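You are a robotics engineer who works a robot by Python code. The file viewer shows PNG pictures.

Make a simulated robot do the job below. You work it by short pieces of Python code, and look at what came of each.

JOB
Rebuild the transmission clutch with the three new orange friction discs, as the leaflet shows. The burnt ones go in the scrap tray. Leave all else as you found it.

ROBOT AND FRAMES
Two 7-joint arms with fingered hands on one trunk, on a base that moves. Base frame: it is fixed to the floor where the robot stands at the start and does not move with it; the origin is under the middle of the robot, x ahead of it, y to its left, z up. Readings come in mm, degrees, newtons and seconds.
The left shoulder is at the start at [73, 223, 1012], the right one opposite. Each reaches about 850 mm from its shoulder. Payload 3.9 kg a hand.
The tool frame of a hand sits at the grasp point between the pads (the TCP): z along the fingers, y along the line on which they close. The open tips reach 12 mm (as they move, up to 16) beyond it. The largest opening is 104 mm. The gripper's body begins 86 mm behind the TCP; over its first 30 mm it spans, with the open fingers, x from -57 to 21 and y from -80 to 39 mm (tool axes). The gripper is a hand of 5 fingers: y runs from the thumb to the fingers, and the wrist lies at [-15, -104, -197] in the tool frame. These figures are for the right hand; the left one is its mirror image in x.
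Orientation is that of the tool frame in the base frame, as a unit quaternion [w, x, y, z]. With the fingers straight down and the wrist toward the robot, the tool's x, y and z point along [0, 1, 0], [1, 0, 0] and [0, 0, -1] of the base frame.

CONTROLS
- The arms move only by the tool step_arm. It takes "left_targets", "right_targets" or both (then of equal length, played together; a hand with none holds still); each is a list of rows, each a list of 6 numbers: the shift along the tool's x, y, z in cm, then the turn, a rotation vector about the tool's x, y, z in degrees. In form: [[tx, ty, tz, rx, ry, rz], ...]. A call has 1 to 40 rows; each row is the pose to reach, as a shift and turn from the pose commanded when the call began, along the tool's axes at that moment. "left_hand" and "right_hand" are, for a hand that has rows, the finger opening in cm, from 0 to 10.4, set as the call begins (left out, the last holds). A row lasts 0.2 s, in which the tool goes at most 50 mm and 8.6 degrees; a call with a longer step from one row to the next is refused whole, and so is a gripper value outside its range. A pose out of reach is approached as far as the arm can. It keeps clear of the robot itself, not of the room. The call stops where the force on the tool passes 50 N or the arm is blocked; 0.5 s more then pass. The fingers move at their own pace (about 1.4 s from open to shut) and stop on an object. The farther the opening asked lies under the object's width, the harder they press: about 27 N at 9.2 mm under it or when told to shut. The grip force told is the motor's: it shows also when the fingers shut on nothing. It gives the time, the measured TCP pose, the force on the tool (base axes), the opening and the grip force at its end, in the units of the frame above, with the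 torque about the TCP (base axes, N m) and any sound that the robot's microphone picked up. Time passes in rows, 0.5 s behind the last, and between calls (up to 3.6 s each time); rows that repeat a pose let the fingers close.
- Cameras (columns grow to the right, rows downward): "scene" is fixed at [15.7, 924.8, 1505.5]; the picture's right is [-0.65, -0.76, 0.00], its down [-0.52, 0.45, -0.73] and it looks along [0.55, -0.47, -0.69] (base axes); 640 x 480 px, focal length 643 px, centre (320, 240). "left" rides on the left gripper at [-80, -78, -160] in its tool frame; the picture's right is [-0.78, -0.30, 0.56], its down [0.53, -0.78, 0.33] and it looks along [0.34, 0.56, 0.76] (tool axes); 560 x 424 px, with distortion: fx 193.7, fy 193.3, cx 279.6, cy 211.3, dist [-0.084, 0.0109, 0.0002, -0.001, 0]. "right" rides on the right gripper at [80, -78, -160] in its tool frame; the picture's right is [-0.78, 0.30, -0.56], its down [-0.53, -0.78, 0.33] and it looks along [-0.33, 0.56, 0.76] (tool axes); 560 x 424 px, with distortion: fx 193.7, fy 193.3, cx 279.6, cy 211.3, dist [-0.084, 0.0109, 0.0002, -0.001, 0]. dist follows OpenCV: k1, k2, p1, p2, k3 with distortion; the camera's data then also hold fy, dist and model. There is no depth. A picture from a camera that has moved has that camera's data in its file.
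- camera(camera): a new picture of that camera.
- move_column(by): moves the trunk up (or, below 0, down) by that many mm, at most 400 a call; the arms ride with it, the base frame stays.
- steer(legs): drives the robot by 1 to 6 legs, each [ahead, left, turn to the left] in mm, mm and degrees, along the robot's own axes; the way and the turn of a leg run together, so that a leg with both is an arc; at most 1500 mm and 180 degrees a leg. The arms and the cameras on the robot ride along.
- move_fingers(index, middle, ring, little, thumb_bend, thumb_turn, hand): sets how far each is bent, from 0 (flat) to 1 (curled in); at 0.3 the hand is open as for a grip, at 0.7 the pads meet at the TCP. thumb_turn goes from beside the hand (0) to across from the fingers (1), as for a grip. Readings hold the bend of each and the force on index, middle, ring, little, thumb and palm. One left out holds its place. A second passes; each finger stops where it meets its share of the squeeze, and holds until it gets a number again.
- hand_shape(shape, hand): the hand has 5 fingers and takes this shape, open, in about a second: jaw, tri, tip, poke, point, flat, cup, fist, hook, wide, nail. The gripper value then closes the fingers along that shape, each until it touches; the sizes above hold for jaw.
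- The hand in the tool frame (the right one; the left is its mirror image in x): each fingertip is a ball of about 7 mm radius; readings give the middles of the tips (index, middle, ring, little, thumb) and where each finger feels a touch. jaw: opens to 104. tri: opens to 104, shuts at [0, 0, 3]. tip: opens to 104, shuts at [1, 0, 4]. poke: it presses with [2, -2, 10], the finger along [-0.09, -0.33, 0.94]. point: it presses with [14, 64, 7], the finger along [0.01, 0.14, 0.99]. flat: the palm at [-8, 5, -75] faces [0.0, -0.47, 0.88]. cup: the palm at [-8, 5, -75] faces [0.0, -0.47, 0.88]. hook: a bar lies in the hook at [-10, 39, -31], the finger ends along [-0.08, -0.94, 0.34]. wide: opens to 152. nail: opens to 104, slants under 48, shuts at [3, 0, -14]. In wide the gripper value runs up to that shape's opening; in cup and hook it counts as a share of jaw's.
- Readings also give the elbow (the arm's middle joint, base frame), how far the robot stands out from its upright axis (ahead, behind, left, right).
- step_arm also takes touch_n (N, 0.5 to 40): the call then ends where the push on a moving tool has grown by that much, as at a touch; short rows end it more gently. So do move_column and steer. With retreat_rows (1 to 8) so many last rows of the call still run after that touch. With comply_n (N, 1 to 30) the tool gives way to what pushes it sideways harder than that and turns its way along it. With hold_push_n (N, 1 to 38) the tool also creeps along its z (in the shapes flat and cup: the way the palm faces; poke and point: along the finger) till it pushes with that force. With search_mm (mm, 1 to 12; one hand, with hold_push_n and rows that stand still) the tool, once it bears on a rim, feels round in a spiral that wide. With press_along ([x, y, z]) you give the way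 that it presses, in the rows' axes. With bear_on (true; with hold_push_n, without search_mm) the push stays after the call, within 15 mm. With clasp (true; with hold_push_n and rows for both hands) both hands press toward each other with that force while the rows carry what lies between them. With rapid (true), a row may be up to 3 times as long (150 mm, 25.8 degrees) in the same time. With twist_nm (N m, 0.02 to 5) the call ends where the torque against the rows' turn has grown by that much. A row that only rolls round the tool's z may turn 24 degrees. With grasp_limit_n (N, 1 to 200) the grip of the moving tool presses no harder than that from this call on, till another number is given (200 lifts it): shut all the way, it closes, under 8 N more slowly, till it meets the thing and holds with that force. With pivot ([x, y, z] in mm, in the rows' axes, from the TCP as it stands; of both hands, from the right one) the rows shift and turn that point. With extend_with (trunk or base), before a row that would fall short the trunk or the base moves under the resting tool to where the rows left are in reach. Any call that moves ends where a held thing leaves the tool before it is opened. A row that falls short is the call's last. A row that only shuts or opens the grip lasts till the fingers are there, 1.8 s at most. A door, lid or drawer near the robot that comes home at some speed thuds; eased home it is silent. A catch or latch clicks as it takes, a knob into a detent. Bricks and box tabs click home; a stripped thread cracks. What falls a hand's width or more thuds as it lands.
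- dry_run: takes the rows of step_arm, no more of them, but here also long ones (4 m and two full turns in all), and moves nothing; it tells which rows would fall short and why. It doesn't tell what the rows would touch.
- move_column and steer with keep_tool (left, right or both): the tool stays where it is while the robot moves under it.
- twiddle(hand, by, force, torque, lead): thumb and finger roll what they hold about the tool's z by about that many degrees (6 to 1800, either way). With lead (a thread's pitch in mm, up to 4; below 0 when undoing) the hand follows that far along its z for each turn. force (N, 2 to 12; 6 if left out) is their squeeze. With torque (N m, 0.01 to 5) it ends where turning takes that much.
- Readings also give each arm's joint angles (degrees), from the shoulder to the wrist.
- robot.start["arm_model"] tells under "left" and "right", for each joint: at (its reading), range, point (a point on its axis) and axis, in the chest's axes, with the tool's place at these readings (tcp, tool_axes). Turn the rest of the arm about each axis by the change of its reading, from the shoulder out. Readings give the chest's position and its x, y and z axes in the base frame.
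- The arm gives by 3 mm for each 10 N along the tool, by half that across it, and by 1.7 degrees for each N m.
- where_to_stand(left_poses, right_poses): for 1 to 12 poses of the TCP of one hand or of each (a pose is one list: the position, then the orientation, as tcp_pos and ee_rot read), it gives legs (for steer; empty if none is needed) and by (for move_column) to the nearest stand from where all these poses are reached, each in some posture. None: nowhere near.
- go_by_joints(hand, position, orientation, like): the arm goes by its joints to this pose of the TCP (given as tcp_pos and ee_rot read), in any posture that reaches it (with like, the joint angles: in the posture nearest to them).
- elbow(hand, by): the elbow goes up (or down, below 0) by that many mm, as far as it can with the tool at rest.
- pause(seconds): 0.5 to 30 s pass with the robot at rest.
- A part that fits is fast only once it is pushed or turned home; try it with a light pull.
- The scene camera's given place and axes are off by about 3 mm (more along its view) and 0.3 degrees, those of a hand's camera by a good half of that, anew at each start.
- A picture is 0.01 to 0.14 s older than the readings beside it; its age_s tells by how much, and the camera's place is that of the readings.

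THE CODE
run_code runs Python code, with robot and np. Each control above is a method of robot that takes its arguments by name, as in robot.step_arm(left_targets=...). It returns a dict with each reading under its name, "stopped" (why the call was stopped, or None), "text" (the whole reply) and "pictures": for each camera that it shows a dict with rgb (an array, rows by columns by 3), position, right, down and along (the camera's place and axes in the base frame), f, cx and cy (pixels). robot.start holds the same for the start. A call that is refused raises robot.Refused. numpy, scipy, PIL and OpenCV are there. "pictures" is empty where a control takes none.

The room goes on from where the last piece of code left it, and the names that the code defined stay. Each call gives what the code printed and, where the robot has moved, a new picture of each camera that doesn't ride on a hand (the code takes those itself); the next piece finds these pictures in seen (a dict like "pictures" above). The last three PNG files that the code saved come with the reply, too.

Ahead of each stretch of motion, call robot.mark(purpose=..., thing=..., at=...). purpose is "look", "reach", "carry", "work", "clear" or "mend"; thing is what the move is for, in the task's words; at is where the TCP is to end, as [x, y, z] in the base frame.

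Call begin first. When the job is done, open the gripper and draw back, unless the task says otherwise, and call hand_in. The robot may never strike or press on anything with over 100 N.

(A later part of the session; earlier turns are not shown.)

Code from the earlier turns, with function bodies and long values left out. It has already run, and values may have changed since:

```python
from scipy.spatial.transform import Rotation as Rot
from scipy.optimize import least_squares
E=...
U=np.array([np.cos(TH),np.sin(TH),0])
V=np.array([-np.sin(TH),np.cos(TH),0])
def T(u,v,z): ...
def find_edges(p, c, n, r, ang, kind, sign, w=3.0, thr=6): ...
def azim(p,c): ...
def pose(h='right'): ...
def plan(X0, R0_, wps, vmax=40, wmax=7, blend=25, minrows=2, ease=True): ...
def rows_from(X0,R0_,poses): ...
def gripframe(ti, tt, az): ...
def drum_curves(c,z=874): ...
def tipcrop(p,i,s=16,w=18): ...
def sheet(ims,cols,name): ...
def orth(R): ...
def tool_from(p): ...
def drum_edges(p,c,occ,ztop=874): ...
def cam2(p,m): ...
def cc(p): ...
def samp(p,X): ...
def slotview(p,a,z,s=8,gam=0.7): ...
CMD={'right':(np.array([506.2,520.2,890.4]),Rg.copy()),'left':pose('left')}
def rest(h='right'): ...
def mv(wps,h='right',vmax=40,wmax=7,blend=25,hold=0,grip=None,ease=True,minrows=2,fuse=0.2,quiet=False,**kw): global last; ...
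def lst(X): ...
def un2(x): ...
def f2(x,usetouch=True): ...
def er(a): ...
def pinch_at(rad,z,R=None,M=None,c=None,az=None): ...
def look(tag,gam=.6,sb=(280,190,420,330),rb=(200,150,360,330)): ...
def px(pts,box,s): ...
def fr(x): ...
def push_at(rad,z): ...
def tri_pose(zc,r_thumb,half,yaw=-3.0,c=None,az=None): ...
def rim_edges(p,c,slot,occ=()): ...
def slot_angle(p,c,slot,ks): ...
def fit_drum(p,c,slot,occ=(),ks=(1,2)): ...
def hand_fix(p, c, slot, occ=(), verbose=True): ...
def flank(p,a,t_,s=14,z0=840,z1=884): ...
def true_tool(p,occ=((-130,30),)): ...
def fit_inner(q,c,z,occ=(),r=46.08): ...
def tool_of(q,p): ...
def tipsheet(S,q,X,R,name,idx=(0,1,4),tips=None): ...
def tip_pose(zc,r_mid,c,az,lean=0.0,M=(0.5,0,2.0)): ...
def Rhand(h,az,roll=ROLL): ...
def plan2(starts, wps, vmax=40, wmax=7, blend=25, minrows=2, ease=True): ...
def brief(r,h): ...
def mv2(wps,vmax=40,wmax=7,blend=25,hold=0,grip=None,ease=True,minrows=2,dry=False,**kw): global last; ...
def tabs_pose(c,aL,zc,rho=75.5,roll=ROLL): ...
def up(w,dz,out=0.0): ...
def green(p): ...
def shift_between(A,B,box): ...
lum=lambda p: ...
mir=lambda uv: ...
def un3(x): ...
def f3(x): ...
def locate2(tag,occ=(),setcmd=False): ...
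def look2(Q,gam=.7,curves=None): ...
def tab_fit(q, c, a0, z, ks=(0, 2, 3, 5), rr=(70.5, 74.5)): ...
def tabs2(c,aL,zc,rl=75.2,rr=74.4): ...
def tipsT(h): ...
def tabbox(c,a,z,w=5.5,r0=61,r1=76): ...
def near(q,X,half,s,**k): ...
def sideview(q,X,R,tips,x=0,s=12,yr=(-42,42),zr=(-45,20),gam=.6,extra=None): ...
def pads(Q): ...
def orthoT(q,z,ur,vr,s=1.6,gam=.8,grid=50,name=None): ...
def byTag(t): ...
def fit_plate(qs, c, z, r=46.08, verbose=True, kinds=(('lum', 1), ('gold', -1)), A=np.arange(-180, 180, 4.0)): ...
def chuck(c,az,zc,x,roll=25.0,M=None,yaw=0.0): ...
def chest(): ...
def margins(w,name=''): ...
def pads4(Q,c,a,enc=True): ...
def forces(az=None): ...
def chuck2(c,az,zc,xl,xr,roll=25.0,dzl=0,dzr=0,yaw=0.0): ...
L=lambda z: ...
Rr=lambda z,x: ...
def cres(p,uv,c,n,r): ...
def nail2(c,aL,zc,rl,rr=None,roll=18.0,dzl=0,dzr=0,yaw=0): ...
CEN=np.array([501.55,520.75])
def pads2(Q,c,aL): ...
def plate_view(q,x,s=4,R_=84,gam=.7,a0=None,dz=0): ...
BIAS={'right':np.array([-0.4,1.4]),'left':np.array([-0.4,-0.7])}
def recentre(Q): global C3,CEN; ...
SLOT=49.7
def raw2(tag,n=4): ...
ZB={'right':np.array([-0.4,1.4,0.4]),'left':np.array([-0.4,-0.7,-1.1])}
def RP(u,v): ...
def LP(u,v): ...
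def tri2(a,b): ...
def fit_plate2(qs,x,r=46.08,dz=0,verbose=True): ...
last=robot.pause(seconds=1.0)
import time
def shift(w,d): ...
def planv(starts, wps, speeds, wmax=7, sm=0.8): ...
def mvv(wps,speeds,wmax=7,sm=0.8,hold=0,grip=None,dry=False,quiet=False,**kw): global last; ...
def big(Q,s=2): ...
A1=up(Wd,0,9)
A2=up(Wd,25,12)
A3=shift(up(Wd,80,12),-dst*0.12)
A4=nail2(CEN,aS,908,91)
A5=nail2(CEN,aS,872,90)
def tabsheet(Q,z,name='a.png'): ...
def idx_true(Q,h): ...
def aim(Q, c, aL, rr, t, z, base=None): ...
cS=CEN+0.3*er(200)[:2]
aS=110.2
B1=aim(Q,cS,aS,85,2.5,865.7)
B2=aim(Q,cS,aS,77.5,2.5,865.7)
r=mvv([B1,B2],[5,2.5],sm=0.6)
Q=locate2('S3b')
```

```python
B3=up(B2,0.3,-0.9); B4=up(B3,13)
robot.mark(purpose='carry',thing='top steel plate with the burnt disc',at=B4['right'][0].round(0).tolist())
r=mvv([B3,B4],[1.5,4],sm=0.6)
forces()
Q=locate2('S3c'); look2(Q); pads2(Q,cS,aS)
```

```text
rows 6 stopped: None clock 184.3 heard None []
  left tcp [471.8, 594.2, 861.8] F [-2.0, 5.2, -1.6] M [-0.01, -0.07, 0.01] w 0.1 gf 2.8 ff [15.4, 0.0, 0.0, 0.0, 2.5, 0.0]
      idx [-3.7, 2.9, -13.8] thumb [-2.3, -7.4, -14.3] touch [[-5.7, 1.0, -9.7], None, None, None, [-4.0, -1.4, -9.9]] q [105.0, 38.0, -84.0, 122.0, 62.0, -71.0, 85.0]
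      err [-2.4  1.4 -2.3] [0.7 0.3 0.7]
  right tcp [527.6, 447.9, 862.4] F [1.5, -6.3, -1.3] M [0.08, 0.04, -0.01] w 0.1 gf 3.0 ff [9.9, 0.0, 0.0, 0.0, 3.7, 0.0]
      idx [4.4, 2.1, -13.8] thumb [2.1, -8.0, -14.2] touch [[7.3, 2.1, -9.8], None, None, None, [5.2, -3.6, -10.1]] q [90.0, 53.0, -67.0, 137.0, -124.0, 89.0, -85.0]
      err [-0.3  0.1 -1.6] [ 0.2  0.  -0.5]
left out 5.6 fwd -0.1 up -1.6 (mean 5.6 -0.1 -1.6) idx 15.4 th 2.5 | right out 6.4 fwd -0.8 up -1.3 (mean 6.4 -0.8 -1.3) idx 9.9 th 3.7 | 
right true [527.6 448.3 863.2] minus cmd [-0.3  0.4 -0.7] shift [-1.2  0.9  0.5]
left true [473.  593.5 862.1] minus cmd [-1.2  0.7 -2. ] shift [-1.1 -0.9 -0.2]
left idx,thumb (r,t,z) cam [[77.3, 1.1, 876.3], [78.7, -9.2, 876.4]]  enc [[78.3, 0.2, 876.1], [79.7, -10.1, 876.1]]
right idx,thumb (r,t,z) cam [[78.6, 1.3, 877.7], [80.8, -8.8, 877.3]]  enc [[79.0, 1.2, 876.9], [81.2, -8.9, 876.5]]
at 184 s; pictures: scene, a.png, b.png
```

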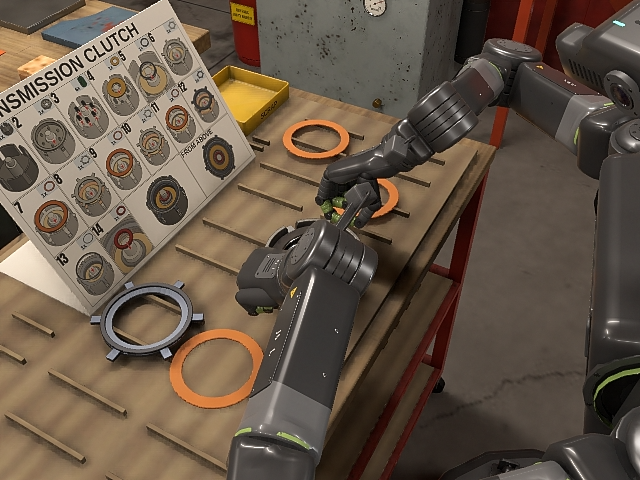

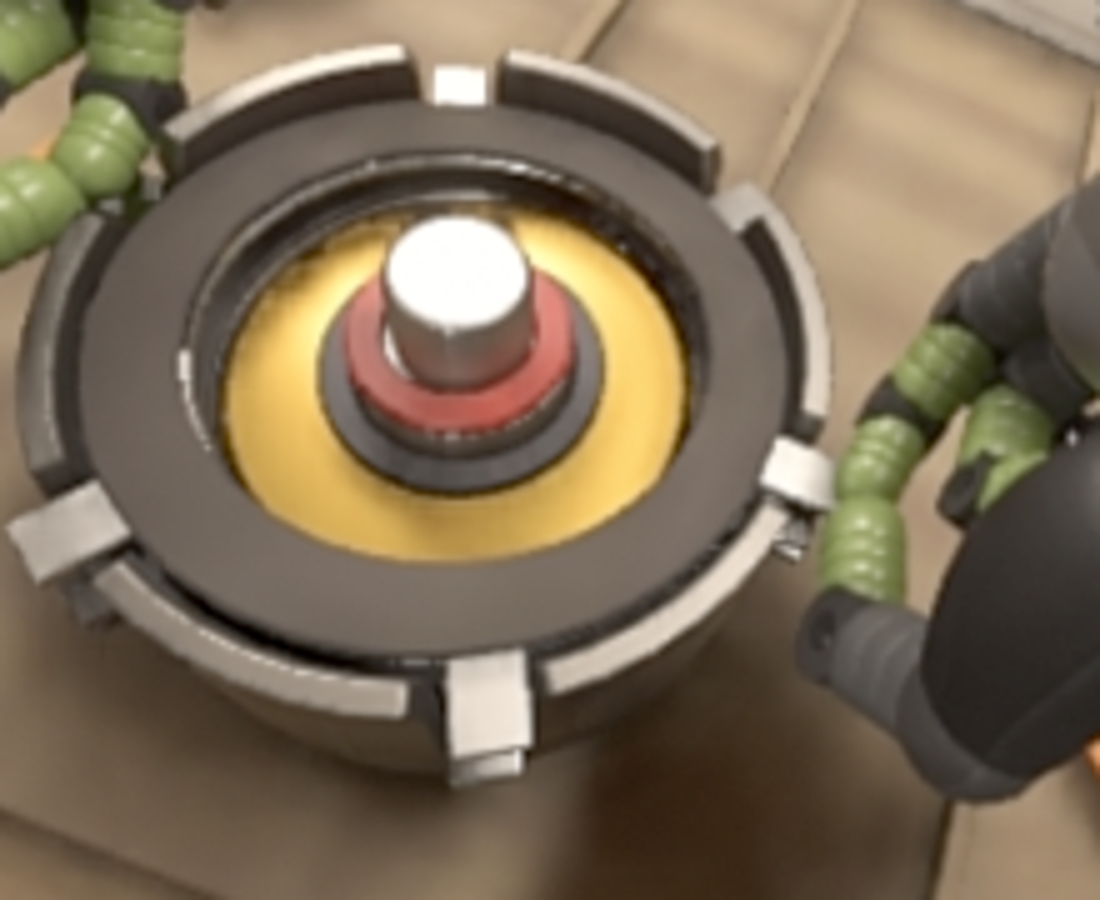

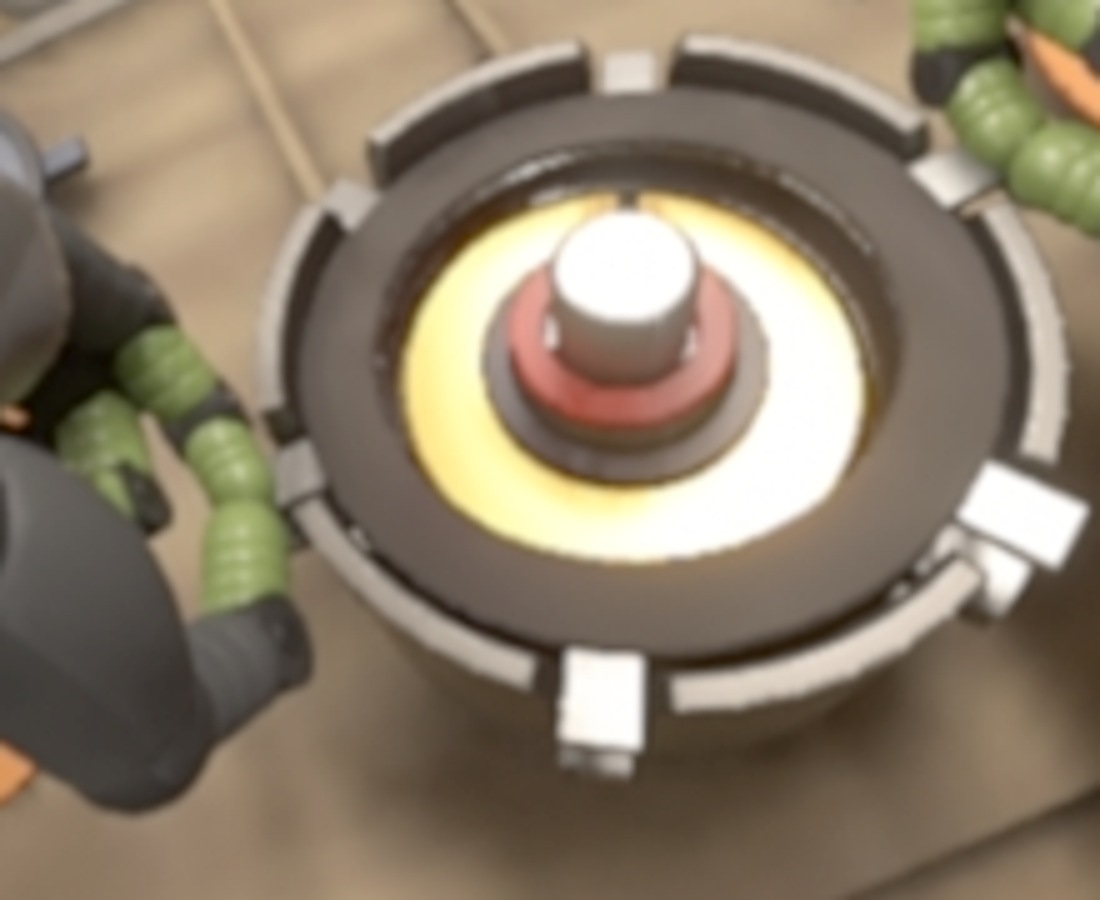

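```python
x=fit_plate([Q['left'][0],Q['right'][0]],cS,878.5)
xs=x.copy(); xs[2]-=4
sheet([plate_view(Q[h][0],xs,s=4,a0=50.2) for h in ('left','right')],2,'a.png')
print(last['left_mean force'] if 'left_mean force' in last else None)
```

```text
plate [501.84 522.99 877.82] d(u,v) from drum [0.6 0.5] slope deg (far side, left side) [-4.6 -0.6] mad 0.26 [51, 59]
None
at 184 s; pictures: a.png
```

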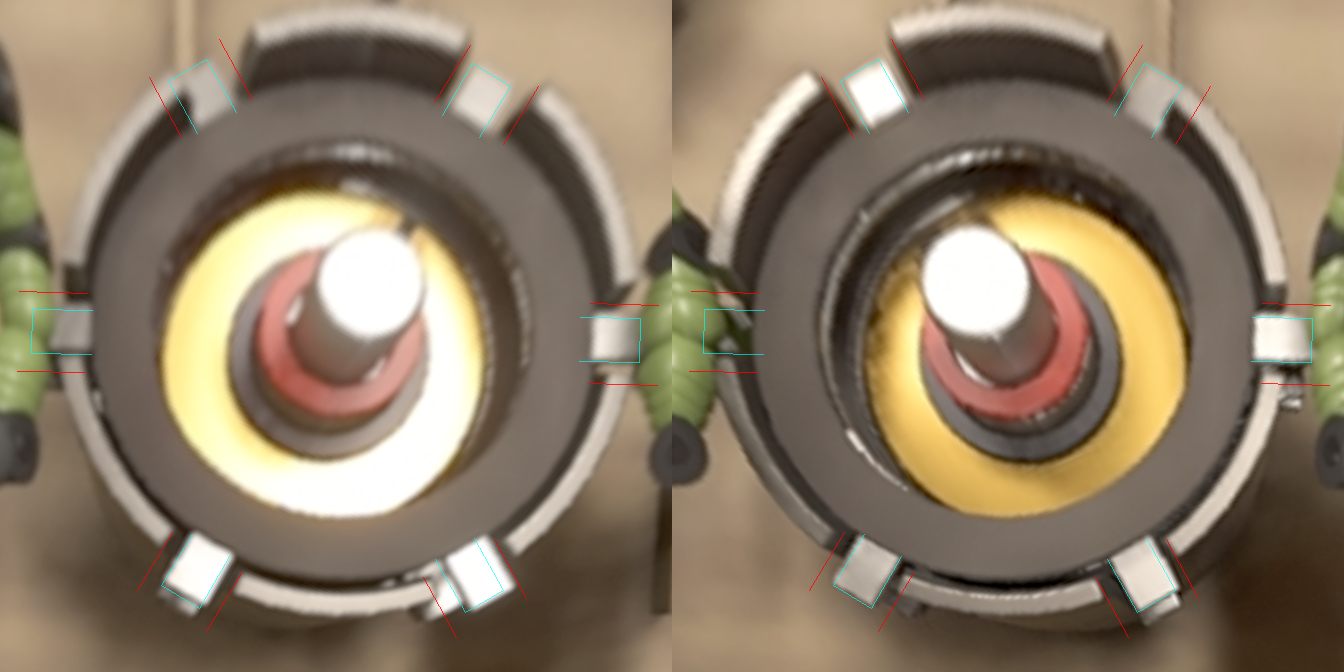

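```python
r=robot.dry_run(left_targets=[[0,0,0,0,0,0]],right_targets=[[0,0,0,0,0,0]])
print({k:v for k,v in r.items() if k!='pictures'})
r=robot.dry_run(left_targets=[[100,0,0,0,0,0]],right_targets=[[100,0,0,0,0,0]])
print({k:v for k,v in r.items() if k!='pictures'})
```

```text
{'stopped': None, 'text': 'every row is in reach\nleft fingertips at the last pose, as now bent (base frame): [[476.0, 594.0, 877.0], [461.0, 614.0, 911.0], [453.0, 630.0, 914.0], [448.0, 641.0, 915.0], [466.0, 593.0, 878.0]]\nright fingertips at the last pose, as now bent (base frame): [[529.0, 449.0, 878.0], [532.0, 425.0, 911.0], [535.0, 406.0, 914.0], [539.0, 395.0, 915.0], [521.0, 444.0, 878.0]]', 'every row is in reach': '', 'left fingertips at the last pose, as now bent (base frame)': [[476.0, 594.0, 877.0], [461.0, 614.0, 911.0], [453.0, 630.0, 914.0], [448.0, 641.0, 915.0], [466.0, 593.0, 878.0]], 'right fingertips at the last pose, as now bent (base frame)': [[529.0, 449.0, 878.0], [532.0, 425.0, 911.0], [535.0, 406.0, 914.0], [539.0, 395.0, 915.0], [521.0, 444.0, 878.0]]}
{'stopped': None, 'text': "left hand would fall short: row 1 (row 1: the arm is stretched; short by 402.0 mm and 0.0 degrees; no clear posture reaches the last pose from here; it does with the base 424.0 mm ahead and 424.0 to the left; with extend_with the robot looks for a place from which the rows are in reach)\nright hand would fall short: row 1 (row 1: the arm would meet the robot's body; short by 587.0 mm and 0.0 degrees; no clear posture reaches the last pose from here; with extend_with the robot looks for a place from which the rows are in reach)\nleft fingertips at the last pose, as now bent (base frame): [[146.0, 1489.0, 576.0], [132.0, 1508.0, 610.0], [123.0, 1525.0, 612.0], [118.0, 1536.0, 613.0], [136.0,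 1487.0, 576.0]]\nright fingertips at the last pose, as now bent (base frame): [[213.0, 1344.0, 1191.0], [215.0, 1320.0, 1225.0], [218.0, 1301.0, 1227.0], [222.0, 1290.0, 1228.0], [204.0, 1339.0, 1192.0]]", 'left hand would fall short': 'row 1 (row 1: the arm is stretched; short by 402.0 mm and 0.0 degrees; no clear posture reaches the last pose from here; it does with the base 424.0 mm ahead and 424.0 to the left; with extend_with the robot looks for a place from which the rows are in reach)', 'right hand would fall short': "row 1 (row 1: the arm would meet the robot's body; short by 587.0 mm and 0.0 degrees; no clear posture reaches the last pose from here; with extend_with the robot looks for a place from which the rows are in reach)", 'left fingertips at the last pose, as now bent (base frame)': [[146.0, 1489.0, 576.0], [132.0, 1508.0, 610.0], [123.0, 1525.0, 612.0], [118.0, 1536.0, 613.0], [136.0, 1487.0, 576.0]], 'right fingertips at the last pose, as now bent (base frame)': [[213.0, 1344.0, 1191.0], [215.0, 1320.0, 1225.0], [218.0, 1301.0, 1227.0], [222.0, 1290.0, 1228.0], [204.0, 1339.0, 1192.0]]}
at 184 s; pictures: scene
```

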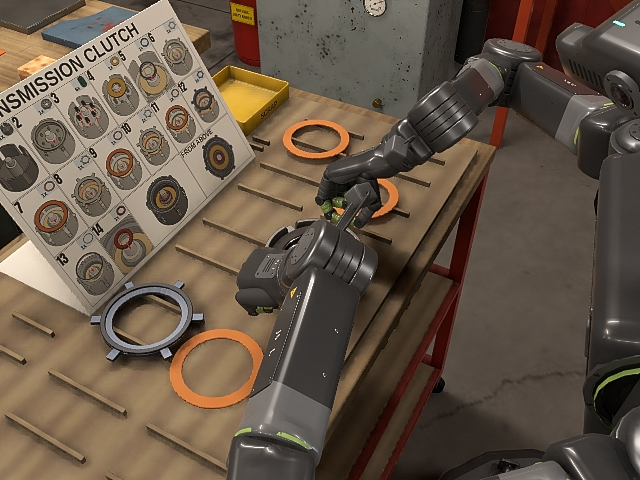

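```python
def cmd_exact(H=('left','right')):
    def tips(row):
        r=robot.dry_run(**{h+'_targets':[row] for h in H})
        return {h:np.array(r[h+' fingertips at the last pose, as now bent (base frame)']) for h in H}
    t0=tips([0,0,0,0,0,0])
    tr=[tips([0,0,0]+list(179.99*np.eye(3)[k])) for k in range(3)]
    tt=[tips(list(200*np.eye(3)[k])+[0,0,0]) for k in range(3)]
    out={}
    for h in H:
        X=(t0[h].mean(0)+sum(t[h].mean(0) for t in tr))/4
        M=np.array([(t[h]-t0[h]).mean(0)/2000 for t in tt]).T
        u,s,vt=np.linalg.svd(M); out[h]=(X,u@vt)
    return out
t0=time.time(); E=cmd_exact(); print(time.time()-t0)
for h in E: print(h,E[h][0].round(2),'minus CMD',(E[h][0]-CMD[h][0]).round(2),np.degrees(Rot.from_matrix(E[h][1]@CMD[h][1].T).as_rotvec()).round(2),'| measured minus exact',(pose(h)[0]-E[h][0]).round(1),np.degrees(Rot.from_matrix(pose(h)[1]@E[h][1].T).as_rotvec()).round(2))
```

```text
Traceback (most recent call last):
  File "code143", line 14, in <module>
    t0=time.time(); E=cmd_exact(); print(time.time()-t0)
                      ~~~~~~~~~^^
  File "code143", line 7, in cmd_exact
    tt=[tips(list(200*np.eye(3)[k])+[0,0,0]) for k in range(3)]
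        ~~~~^^^^^^^^^^^^^^^^^^^^^^^^^^^^^^^^
  File "code143", line 3, in tips
    r=robot.dry_run(**{h+'_targets':[row] for h in H})
Refused: 200.0 is not a number from -150 to 150
at 184 s; pictures: scene
```

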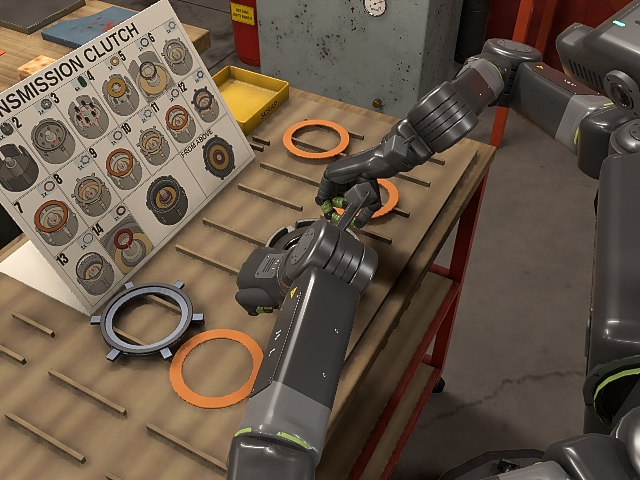

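```python
def cmd_exact(H=('left','right')):
    def tips(row):
        r=robot.dry_run(**{h+'_targets':[[float(x) for x in row]] for h in H})
        return {h:np.array(r[h+' fingertips at the last pose, as now bent (base frame)']) for h in H}
    t0=tips([0,0,0,0,0,0])
    tr=[tips([0,0,0]+list(179.99*np.eye(3)[k])) for k in range(3)]
    tt=[tips(list(140*np.eye(3)[k])+[0,0,0]) for k in range(2)]
    out={}
    for h in H:
        X=(t0[h].mean(0)+sum(t[h].mean(0) for t in tr))/4
        a,b=[(t[h]-t0[h]).mean(0)/1400 for t in tt]
        u,s,vt=np.linalg.svd(np.c_[a,b,np.cross(a,b)]); out[h]=(X,u@vt)
    return out
t0=time.time(); E=cmd_exact(); print(time.time()-t0)
for h in E: print(h,E[h][0].round(2),'minus CMD',(E[h][0]-CMD[h][0]).round(2),np.degrees(Rot.from_matrix(E[h][1]@CMD[h][1].T).as_rotvec()).round(2),'| measured minus exact',(pose(h)[0]-E[h][0]).round(1),np.degrees(Rot.from_matrix(pose(h)[1]@E[h][1].T).as_rotvec()).round(2))
```

```text
17.423582315444946
left [473.15 592.7  862.95] minus CMD [-1.07 -0.09 -1.15] [0.34 0.38 0.46] | measured minus exact [-1.3  1.5 -1.2] [ 0.33 -0.07  0.26]
right [527.4 449.  863.5] minus CMD [-0.48  1.15 -0.46] [ 0.36 -0.2  -0.31] | measured minus exact [ 0.2 -1.1 -1.1] [-0.13  0.25 -0.19]
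at 184 s; pictures: scene
```

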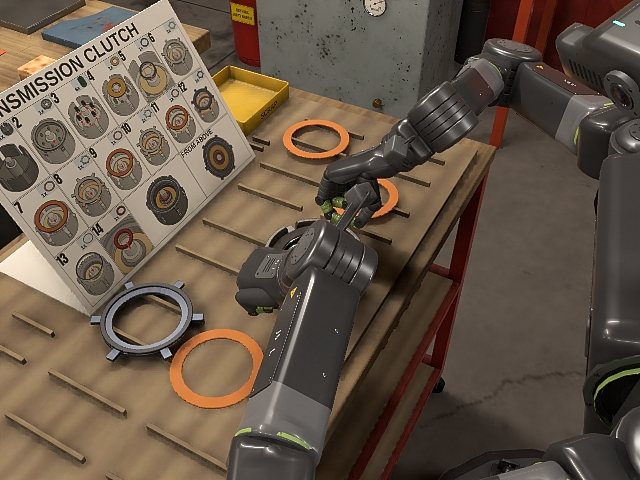

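```python
CMD.update(E)
def rigid(w,piv,d=(0,0,0),rv=(0,0,0)):
    M=Rot.from_rotvec(np.asarray(rv,float),degrees=True).as_matrix(); piv=np.asarray(piv,float)
    return {h:(piv+M@(w[h][0]-piv)+np.asarray(d,float),M@w[h][1]) for h in w}
pv=np.array([501.84,522.99,872.5])
C0={h:CMD[h] for h in ('left','right')}
C1=up(C0,10,-0.5); C2=rigid(up(C0,0,-0.5),pv,[0,0,35],-4.6*er(aS))
print('far edge rise',(Rot.from_rotvec(-4.6*er(aS),degrees=True).apply(60*er(aS-90)))[2])
robot.mark(purpose='carry',thing='top steel plate with the burnt disc',at=C2['right'][0].round(0).tolist())
r=mvv([C1,C2],[5,7],sm=0.8)
forces()
Q=raw2('S3d'); look2(Q)
x=fit_plate([Q['left'][0],Q['right'][0]],pv,912.8)
```

```text
far edge rise 4.811935459731535
rows 8 stopped: None clock 186.2 heard None []
  left tcp [473.9, 593.6, 895.5] F [-3.0, 6.7, -0.6] M [-0.03, -0.03, -0.03] w 0.1 gf 2.7 ff [21.2, 0.1, 0.0, 0.1, 2.5, 0.0]
      idx [-3.7, 2.9, -13.8] thumb [-2.3, -7.4, -14.3] touch [[-5.6, 2.5, -8.7], None, None, None, [-4.5, -1.9, -10.4]] q [108.0, 39.0, -83.0, 124.0, 61.0, -72.0, 86.0]
      err [-0.2  1.1 -2.3] [-0.   0.3  0. ]
  right tcp [529.2, 447.9, 897.8] F [1.9, -6.5, -0.7] M [0.08, 0.04, -0.02] w 0.1 gf 2.7 ff [11.1, 0.0, 0.1, 0.0, 3.5, 0.0]
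      idx [4.2, 2.8, -13.8] thumb [2.2, -6.6, -14.6] touch [[7.0, 1.6, -9.9], None, None, None, [4.4, -2.8, -10.1]] q [93.0, 52.0, -64.0, 138.0, -124.0, 92.0, -85.0]
      err [ 1.3 -1.8 -0.6] [ 0.   0.4 -0.3]
left out 7.3 fwd -0.4 up -0.6 (mean 7.3 -0.4 -0.6) idx 21.2 th 2.5 | right out 6.8 fwd -0.5 up -0.7 (mean 6.8 -0.5 -0.7) idx 11.1 th 3.5 | 
plate [502.43 523.84 912.2 ] d(u,v) from drum [1.5 1.1] slope deg (far side, left side) [ 0.3 -1.1] mad 0.4 [57, 48]
at 186 s; pictures: scene, a.png, b.png
```

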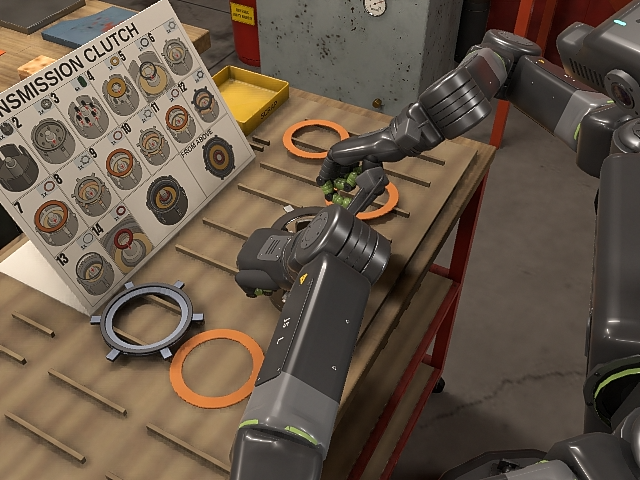

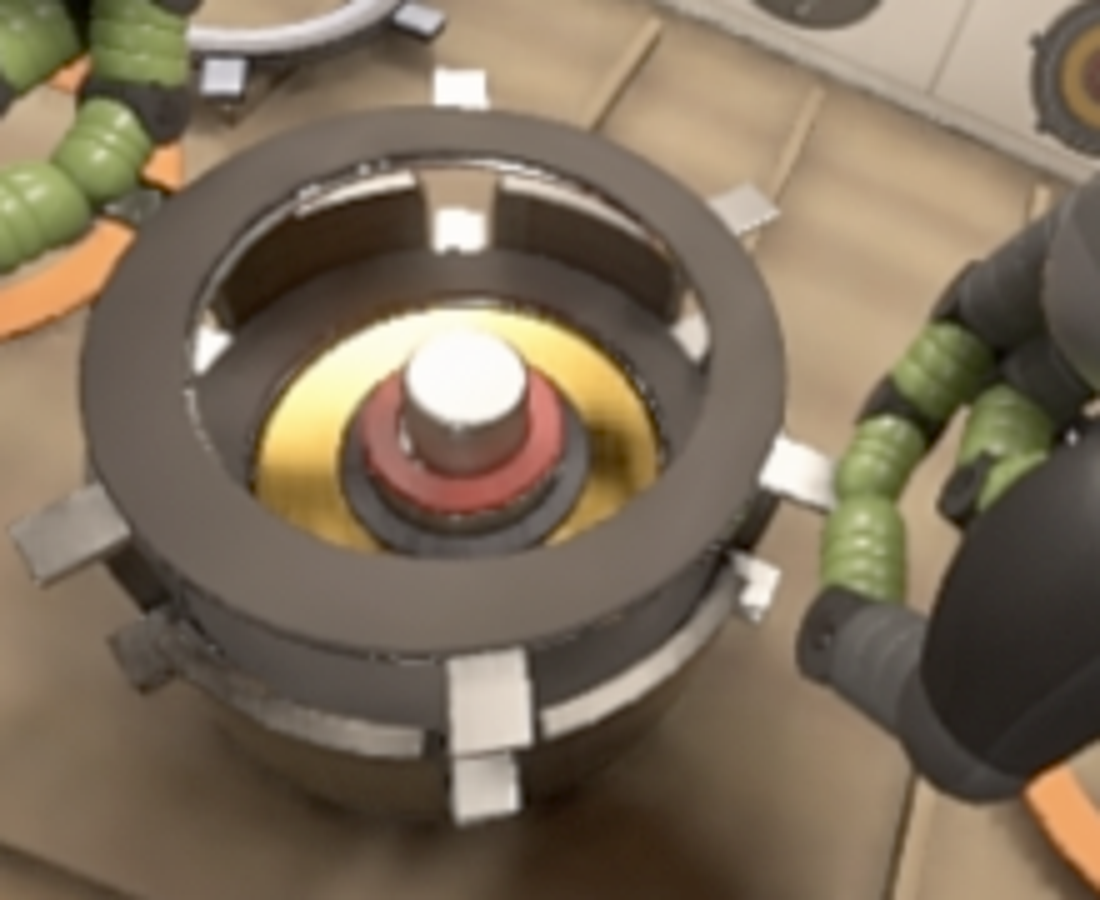

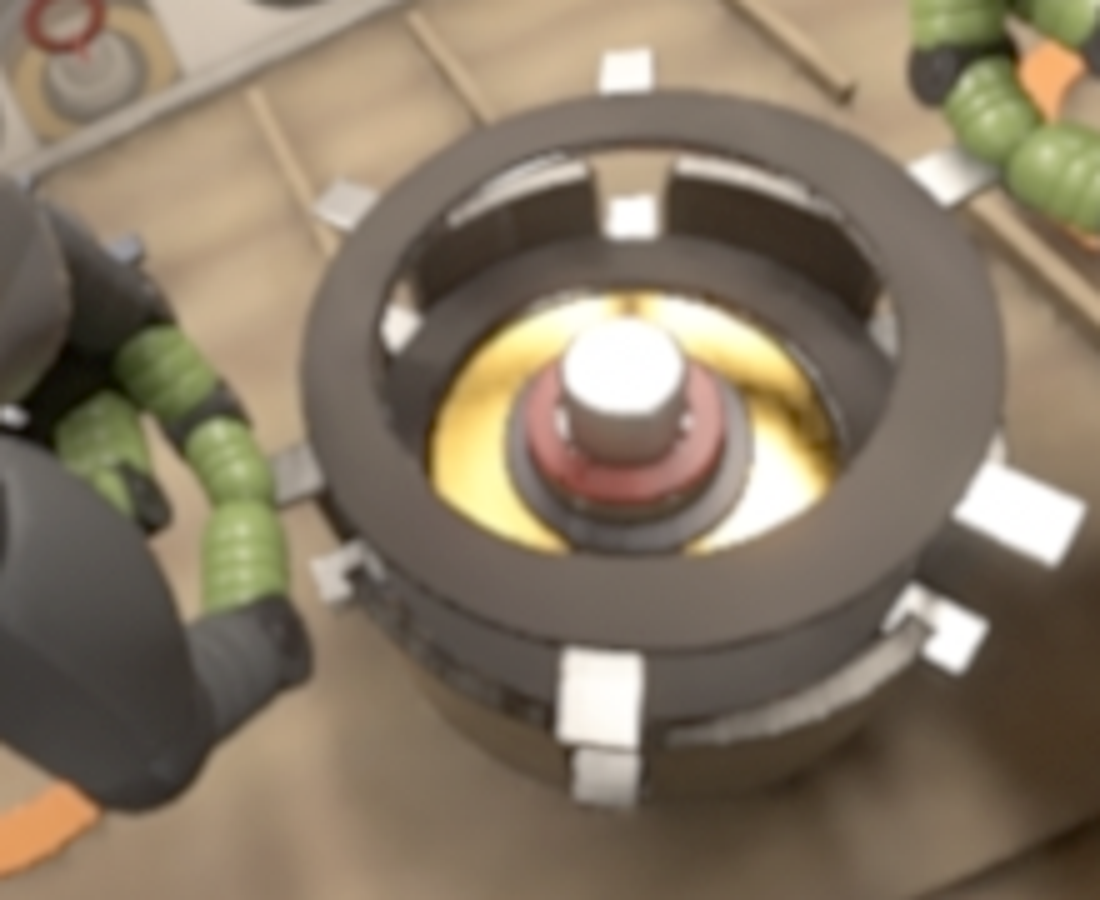

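```python
STK=T(808,303,0)
d=STK-np.array([502.2,523.4,0]); print(d@U,d@V)
D1=shift(C2,d*0.55); D2=shift(C2,d+[0,0,-12]); D3=shift(C2,d+[0,0,-78])
robot.mark(purpose='carry',thing='top steel plate with the burnt disc',at=D3['right'][0].round(0).tolist())
r=mvv([D1,D2,D3],[17,17,14],sm=1.2)
forces()
Q=raw2('S3e'); big(Q)
```

```text
151.5861250210952 -5.6636109669856225
rows 17 stopped: None clock 190.1 heard None []
  left tcp [618.8, 642.2, 817.7] F [-1.8, 2.7, -1.6] M [0.06, 0.0, -0.01] w 0.1 gf 2.0 ff [23.7, 0.0, 0.0, 0.0, 2.6, 0.0]
      idx [-3.7, 2.9, -13.8] thumb [-2.3, -7.4, -14.3] touch [[-5.1, 2.0, -9.0], None, None, None, [-3.4, -1.2, -11.4]] q [99.0, 26.0, -88.0, 89.0, 58.0, -55.0, 68.0]
      err [ 1.2  0.7 -2.1] [-0.   0.2 -0.2]
  right tcp [674.2, 498.0, 819.1] F [1.2, -3.0, -1.0] M [0.03, 0.01, 0.02] w 0.1 gf 2.8 ff [7.3, 0.1, 0.0, 0.1, 0.1, 0.0]
      idx [4.2, 2.8, -13.8] thumb [2.2, -6.6, -14.6] touch [[5.6, 0.9, -9.2], None, None, None, None] q [84.0, 48.0, -69.0, 108.0, -134.0, 70.0, -103.0]
      err [ 2.7 -0.8 -1.3] [-0.   0.1 -0.2]
left out 3.2 fwd -0.7 up -1.6 (mean 3.2 -0.7 -1.6) idx 23.7 th 2.6 | right out 3.2 fwd 0.1 up -1.0 (mean 3.2 0.1 -1.0) idx 7.3 th 0.1 |
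at 190 s; pictures: scene, now_right.png, now_left.png
```

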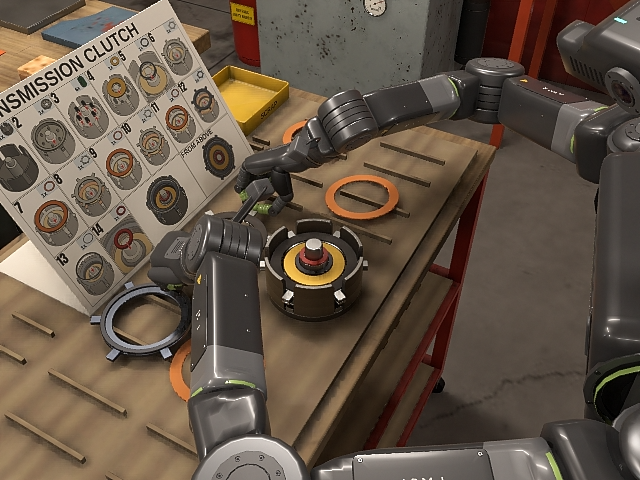

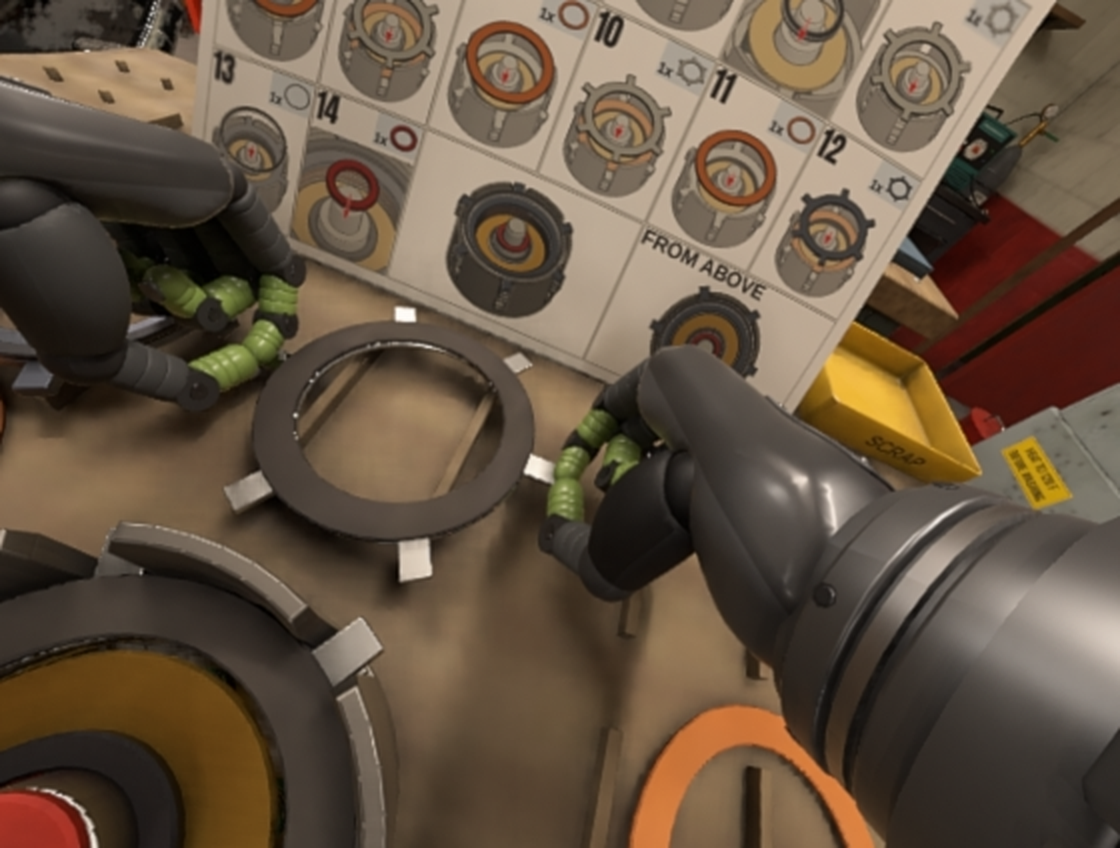

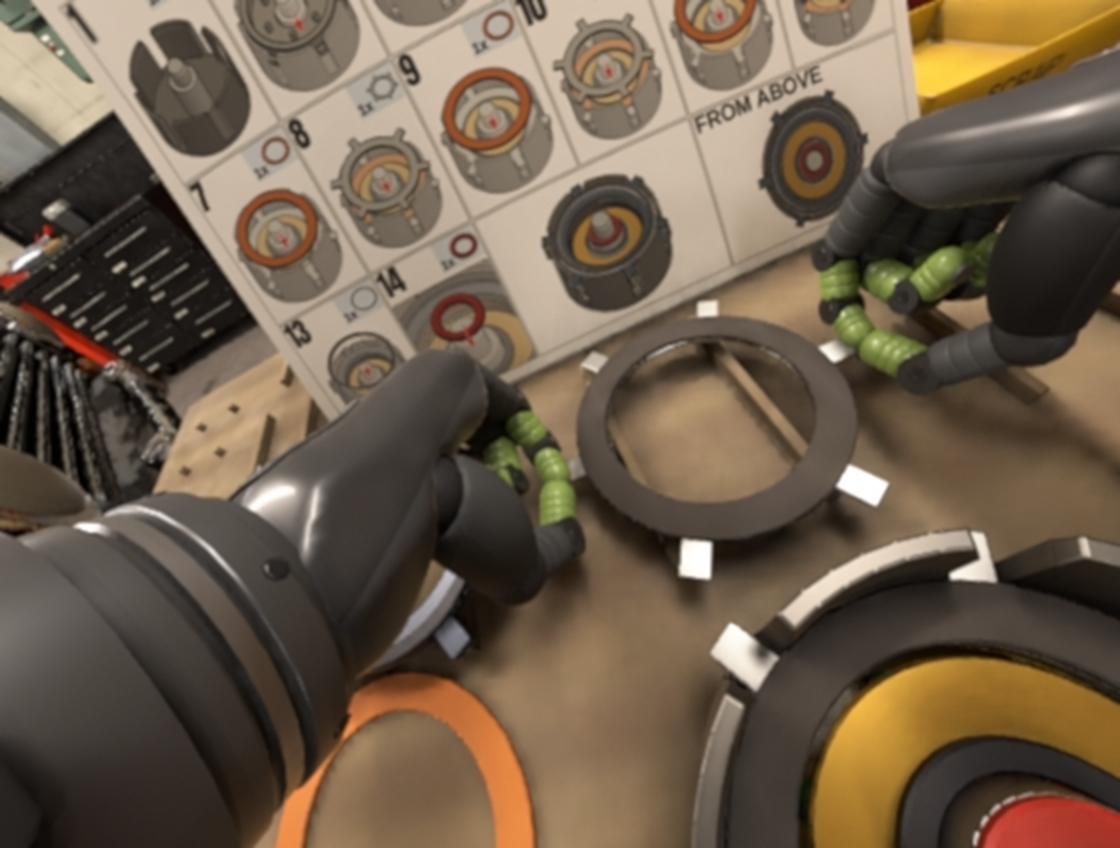

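```python
look2(Q)
def fit_outer(qs,c,z,r=61.3,ri=46.08,kind='R',sign=1,A=None,verbose=True,tilt=(0,0),thr=4,skip=None):
    # dark ring on a lighter ground: far outer top edge and near inner top edge
    x=np.r_[c[:2],z,tilt]; A=np.arange(-180,180,3.) if A is None else A
    for it,w in enumerate((6,4,3,2.5)):
        E=[]; n=np.r_[x[3:5],1]/np.linalg.norm(np.r_[x[3:5],1])
        for q in qs:
            az=azim(q,x[:2]); rel=np.abs((A-az+180)%360-180); ok=np.ones(len(A),bool) if skip is None else np.abs((A-skip+30)%60-30)>10
            E.append((find_edges(q,x[:3],n,r,A[(rel>95)&ok],kind,sign,w,thr),find_edges(q,x[:3],n,ri,A[rel<75],kind,-sign,w,thr)))
        def f(x):
            n=np.r_[x[3:5],1]/np.linalg.norm(np.r_[x[3:5],1])
            return np.concatenate([np.r_[cres(q,e[0],x[:3],n,r),cres(q,e[1],x[:3],n,ri)] for q,e in zip(qs,E)])
        s=least_squares(f,x,loss='cauchy',f_scale=.4,x_scale=[1,1,1,.02,.02]); x=s.x
    if verbose: print('ring',x[:3].round(2),'uv',round(x[:2]@U[:2],1),round(x[:2]@V[:2],1),'slope deg (far, left)',(-np.degrees(x[3:5]@np.c_[U[:2],V[:2]])).round(1),'mad',np.median(np.abs(s.fun)).round(2),[(len(a),len(b)) for a,b in E])
    return x
x=fit_outer([Q['left'][0],Q['right'][0]],STK+3*V,833,skip=50)
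xs=x.copy(); xs[2]-=4
sheet([plate_view(Q[h][0],xs,s=4,a0=50.2) for h in ('left','right')],2,'c.png')
pads2(Q,x,aS)
```

```text
ring [646.77 573.32 833.23] uv 809.3 303.5 slope deg (far, left) [-1.2 -1.5] mad 0.42 [(21, 36), (22, 30)]
left idx,thumb (r,t,z) cam [[74.7, -1.7, 832.6], [76.2, -12.0, 831.9]]  enc [[74.9, -0.6, 832.1], [76.4, -10.9, 831.5]]
right idx,thumb (r,t,z) cam [[80.0, 1.1, 833.5], [81.9, -8.3, 832.9]]  enc [[80.5, 1.3, 833.7], [82.5, -8.1, 833.0]]
at 190 s; pictures: a.png, b.png, c.png
```

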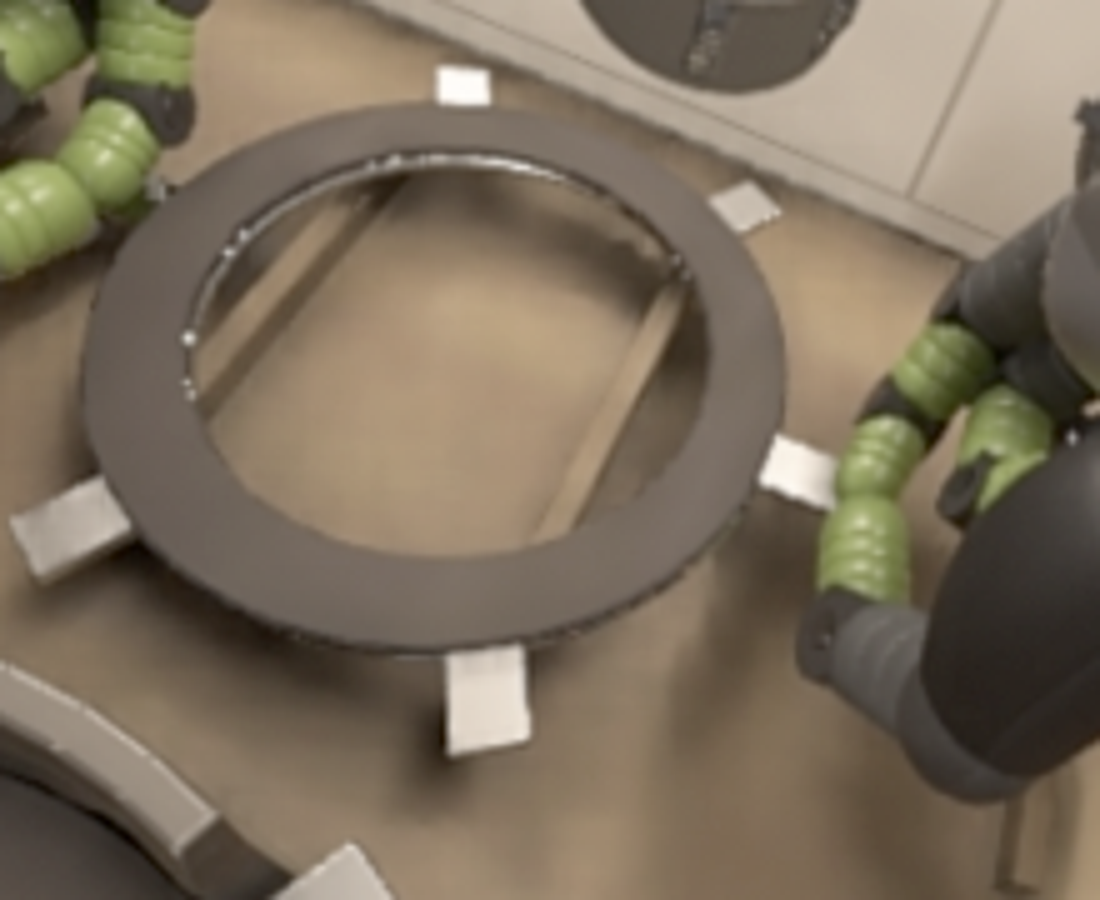

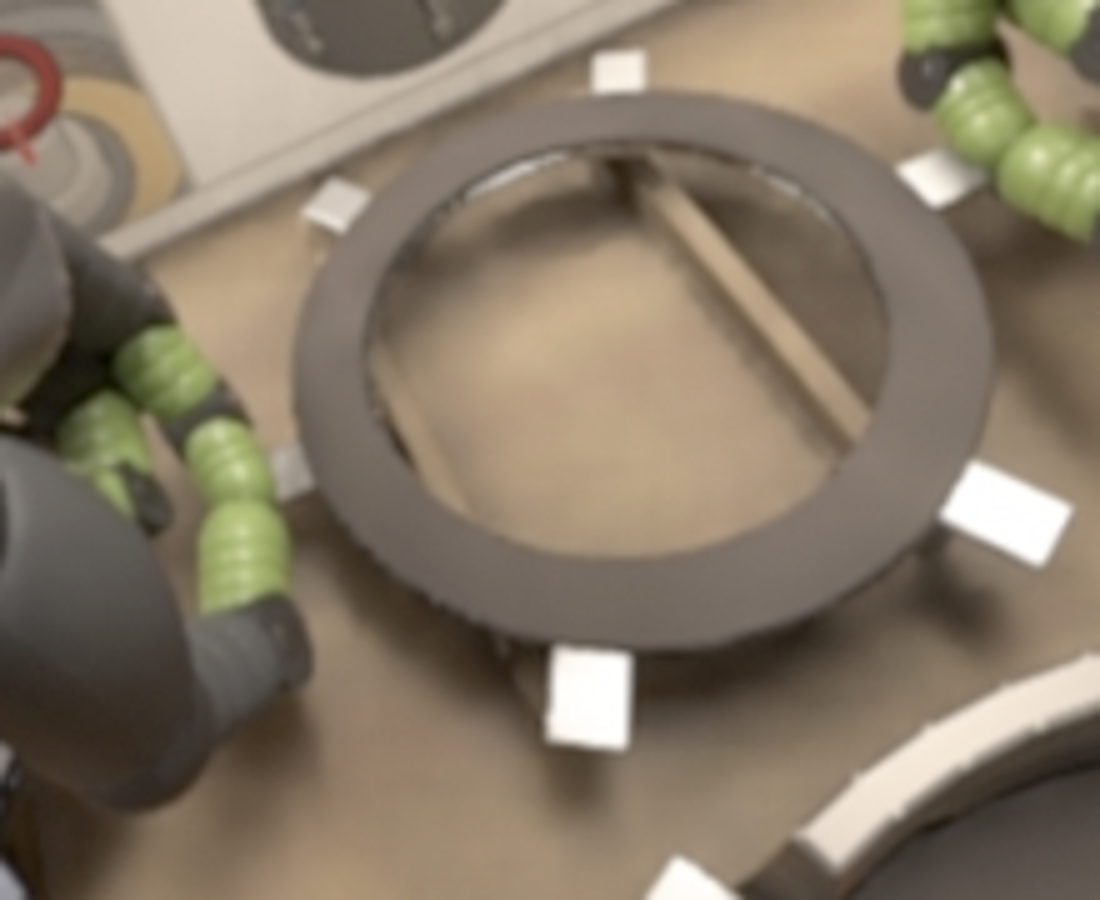

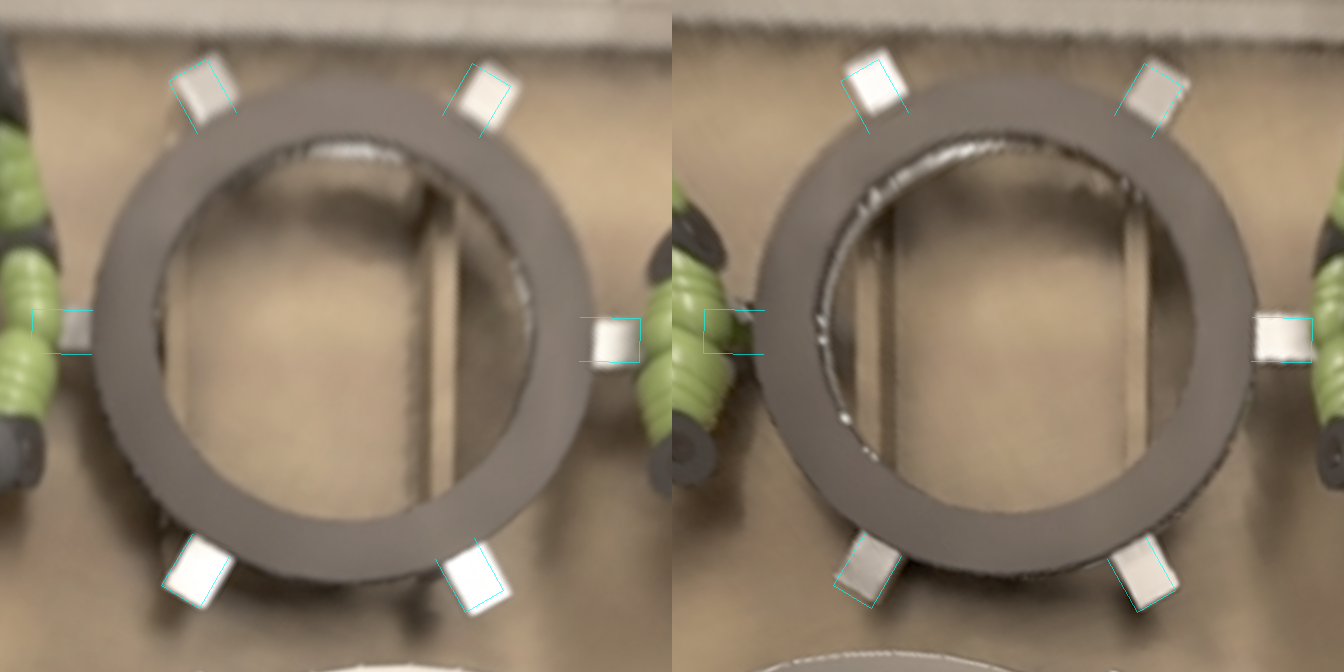

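```python
D4={'left':(D3['left'][0]+[0,0,-5.0],D3['left'][1]),'right':(D3['right'][0]+[0,0,-8.0]+0.7*V,D3['right'][1])}
robot.mark(purpose='carry',thing='top steel plate with the burnt disc',at=D4['right'][0].round(0).tolist())
r=mvv([D4],[3],sm=0.6)
forces()
Q=raw2('S3f'); look2(Q)
x=fit_outer([Q['left'][0],Q['right'][0]],x,828,skip=50); pads2(Q,x,aS)
```

```text
rows 4 stopped: None clock 191.2 heard None []
  left tcp [618.1, 641.8, 813.2] F [-0.4, 2.4, -1.0] M [0.06, -0.02, 0.02] w 0.1 gf 2.8 ff [30.0, 0.0, 0.0, 0.1, 2.6, 0.0]
      idx [-3.7, 2.9, -13.8] thumb [-2.3, -7.4, -14.3] touch [[-6.8, 0.8, -8.9], None, None, None, [-3.3, -2.2, -9.2]] q [98.0, 26.0, -88.0, 89.0, 58.0, -55.0, 68.0]
      err [ 0.5  0.3 -1.6] [ 0.1  0.2 -0.1]
  right tcp [672.5, 497.2, 812.4] F [1.2, -3.7, -0.9] M [0.05, 0.02, -0.01] w 0.1 gf 2.8 ff [7.6, 0.0, 0.1, 0.1, 0.0, 0.1]
      idx [4.2, 2.8, -13.8] thumb [2.2, -6.6, -14.6] touch [[7.4, -0.1, -10.3], None, None, None, None] q [84.0, 48.0, -70.0, 108.0, -134.0, 69.0, -103.0]
      err [ 1.3 -2.2 -0. ] [-0.   0.1 -0.2]
left out 2.4 fwd 0.5 up -1.0 (mean 2.4 0.5 -1.0) idx 30.0 th 2.6 | right out 3.9 fwd -0.2 up -0.9 (mean 3.9 -0.2 -0.9) idx 7.6 th 0.0 | 
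ring [647.23 574.12 827.77] uv 810.0 304.0 slope deg (far, left) [0.8 0. ] mad 0.36 [(26, 26), (33, 42)]
left idx,thumb (r,t,z) cam [[73.3, -2.4, 827.1], [74.9, -12.7, 826.4]]  enc [[74.2, -2.1, 827.6], [75.7, -12.4, 826.9]]
right idx,thumb (r,t,z) cam [[80.1, -0.5, 828.4], [82.0, -9.9, 827.8]]  enc [[81.3, -1.3, 827.0], [83.3, -10.7, 826.3]]
at 191 s; pictures: scene, a.png, b.png
```

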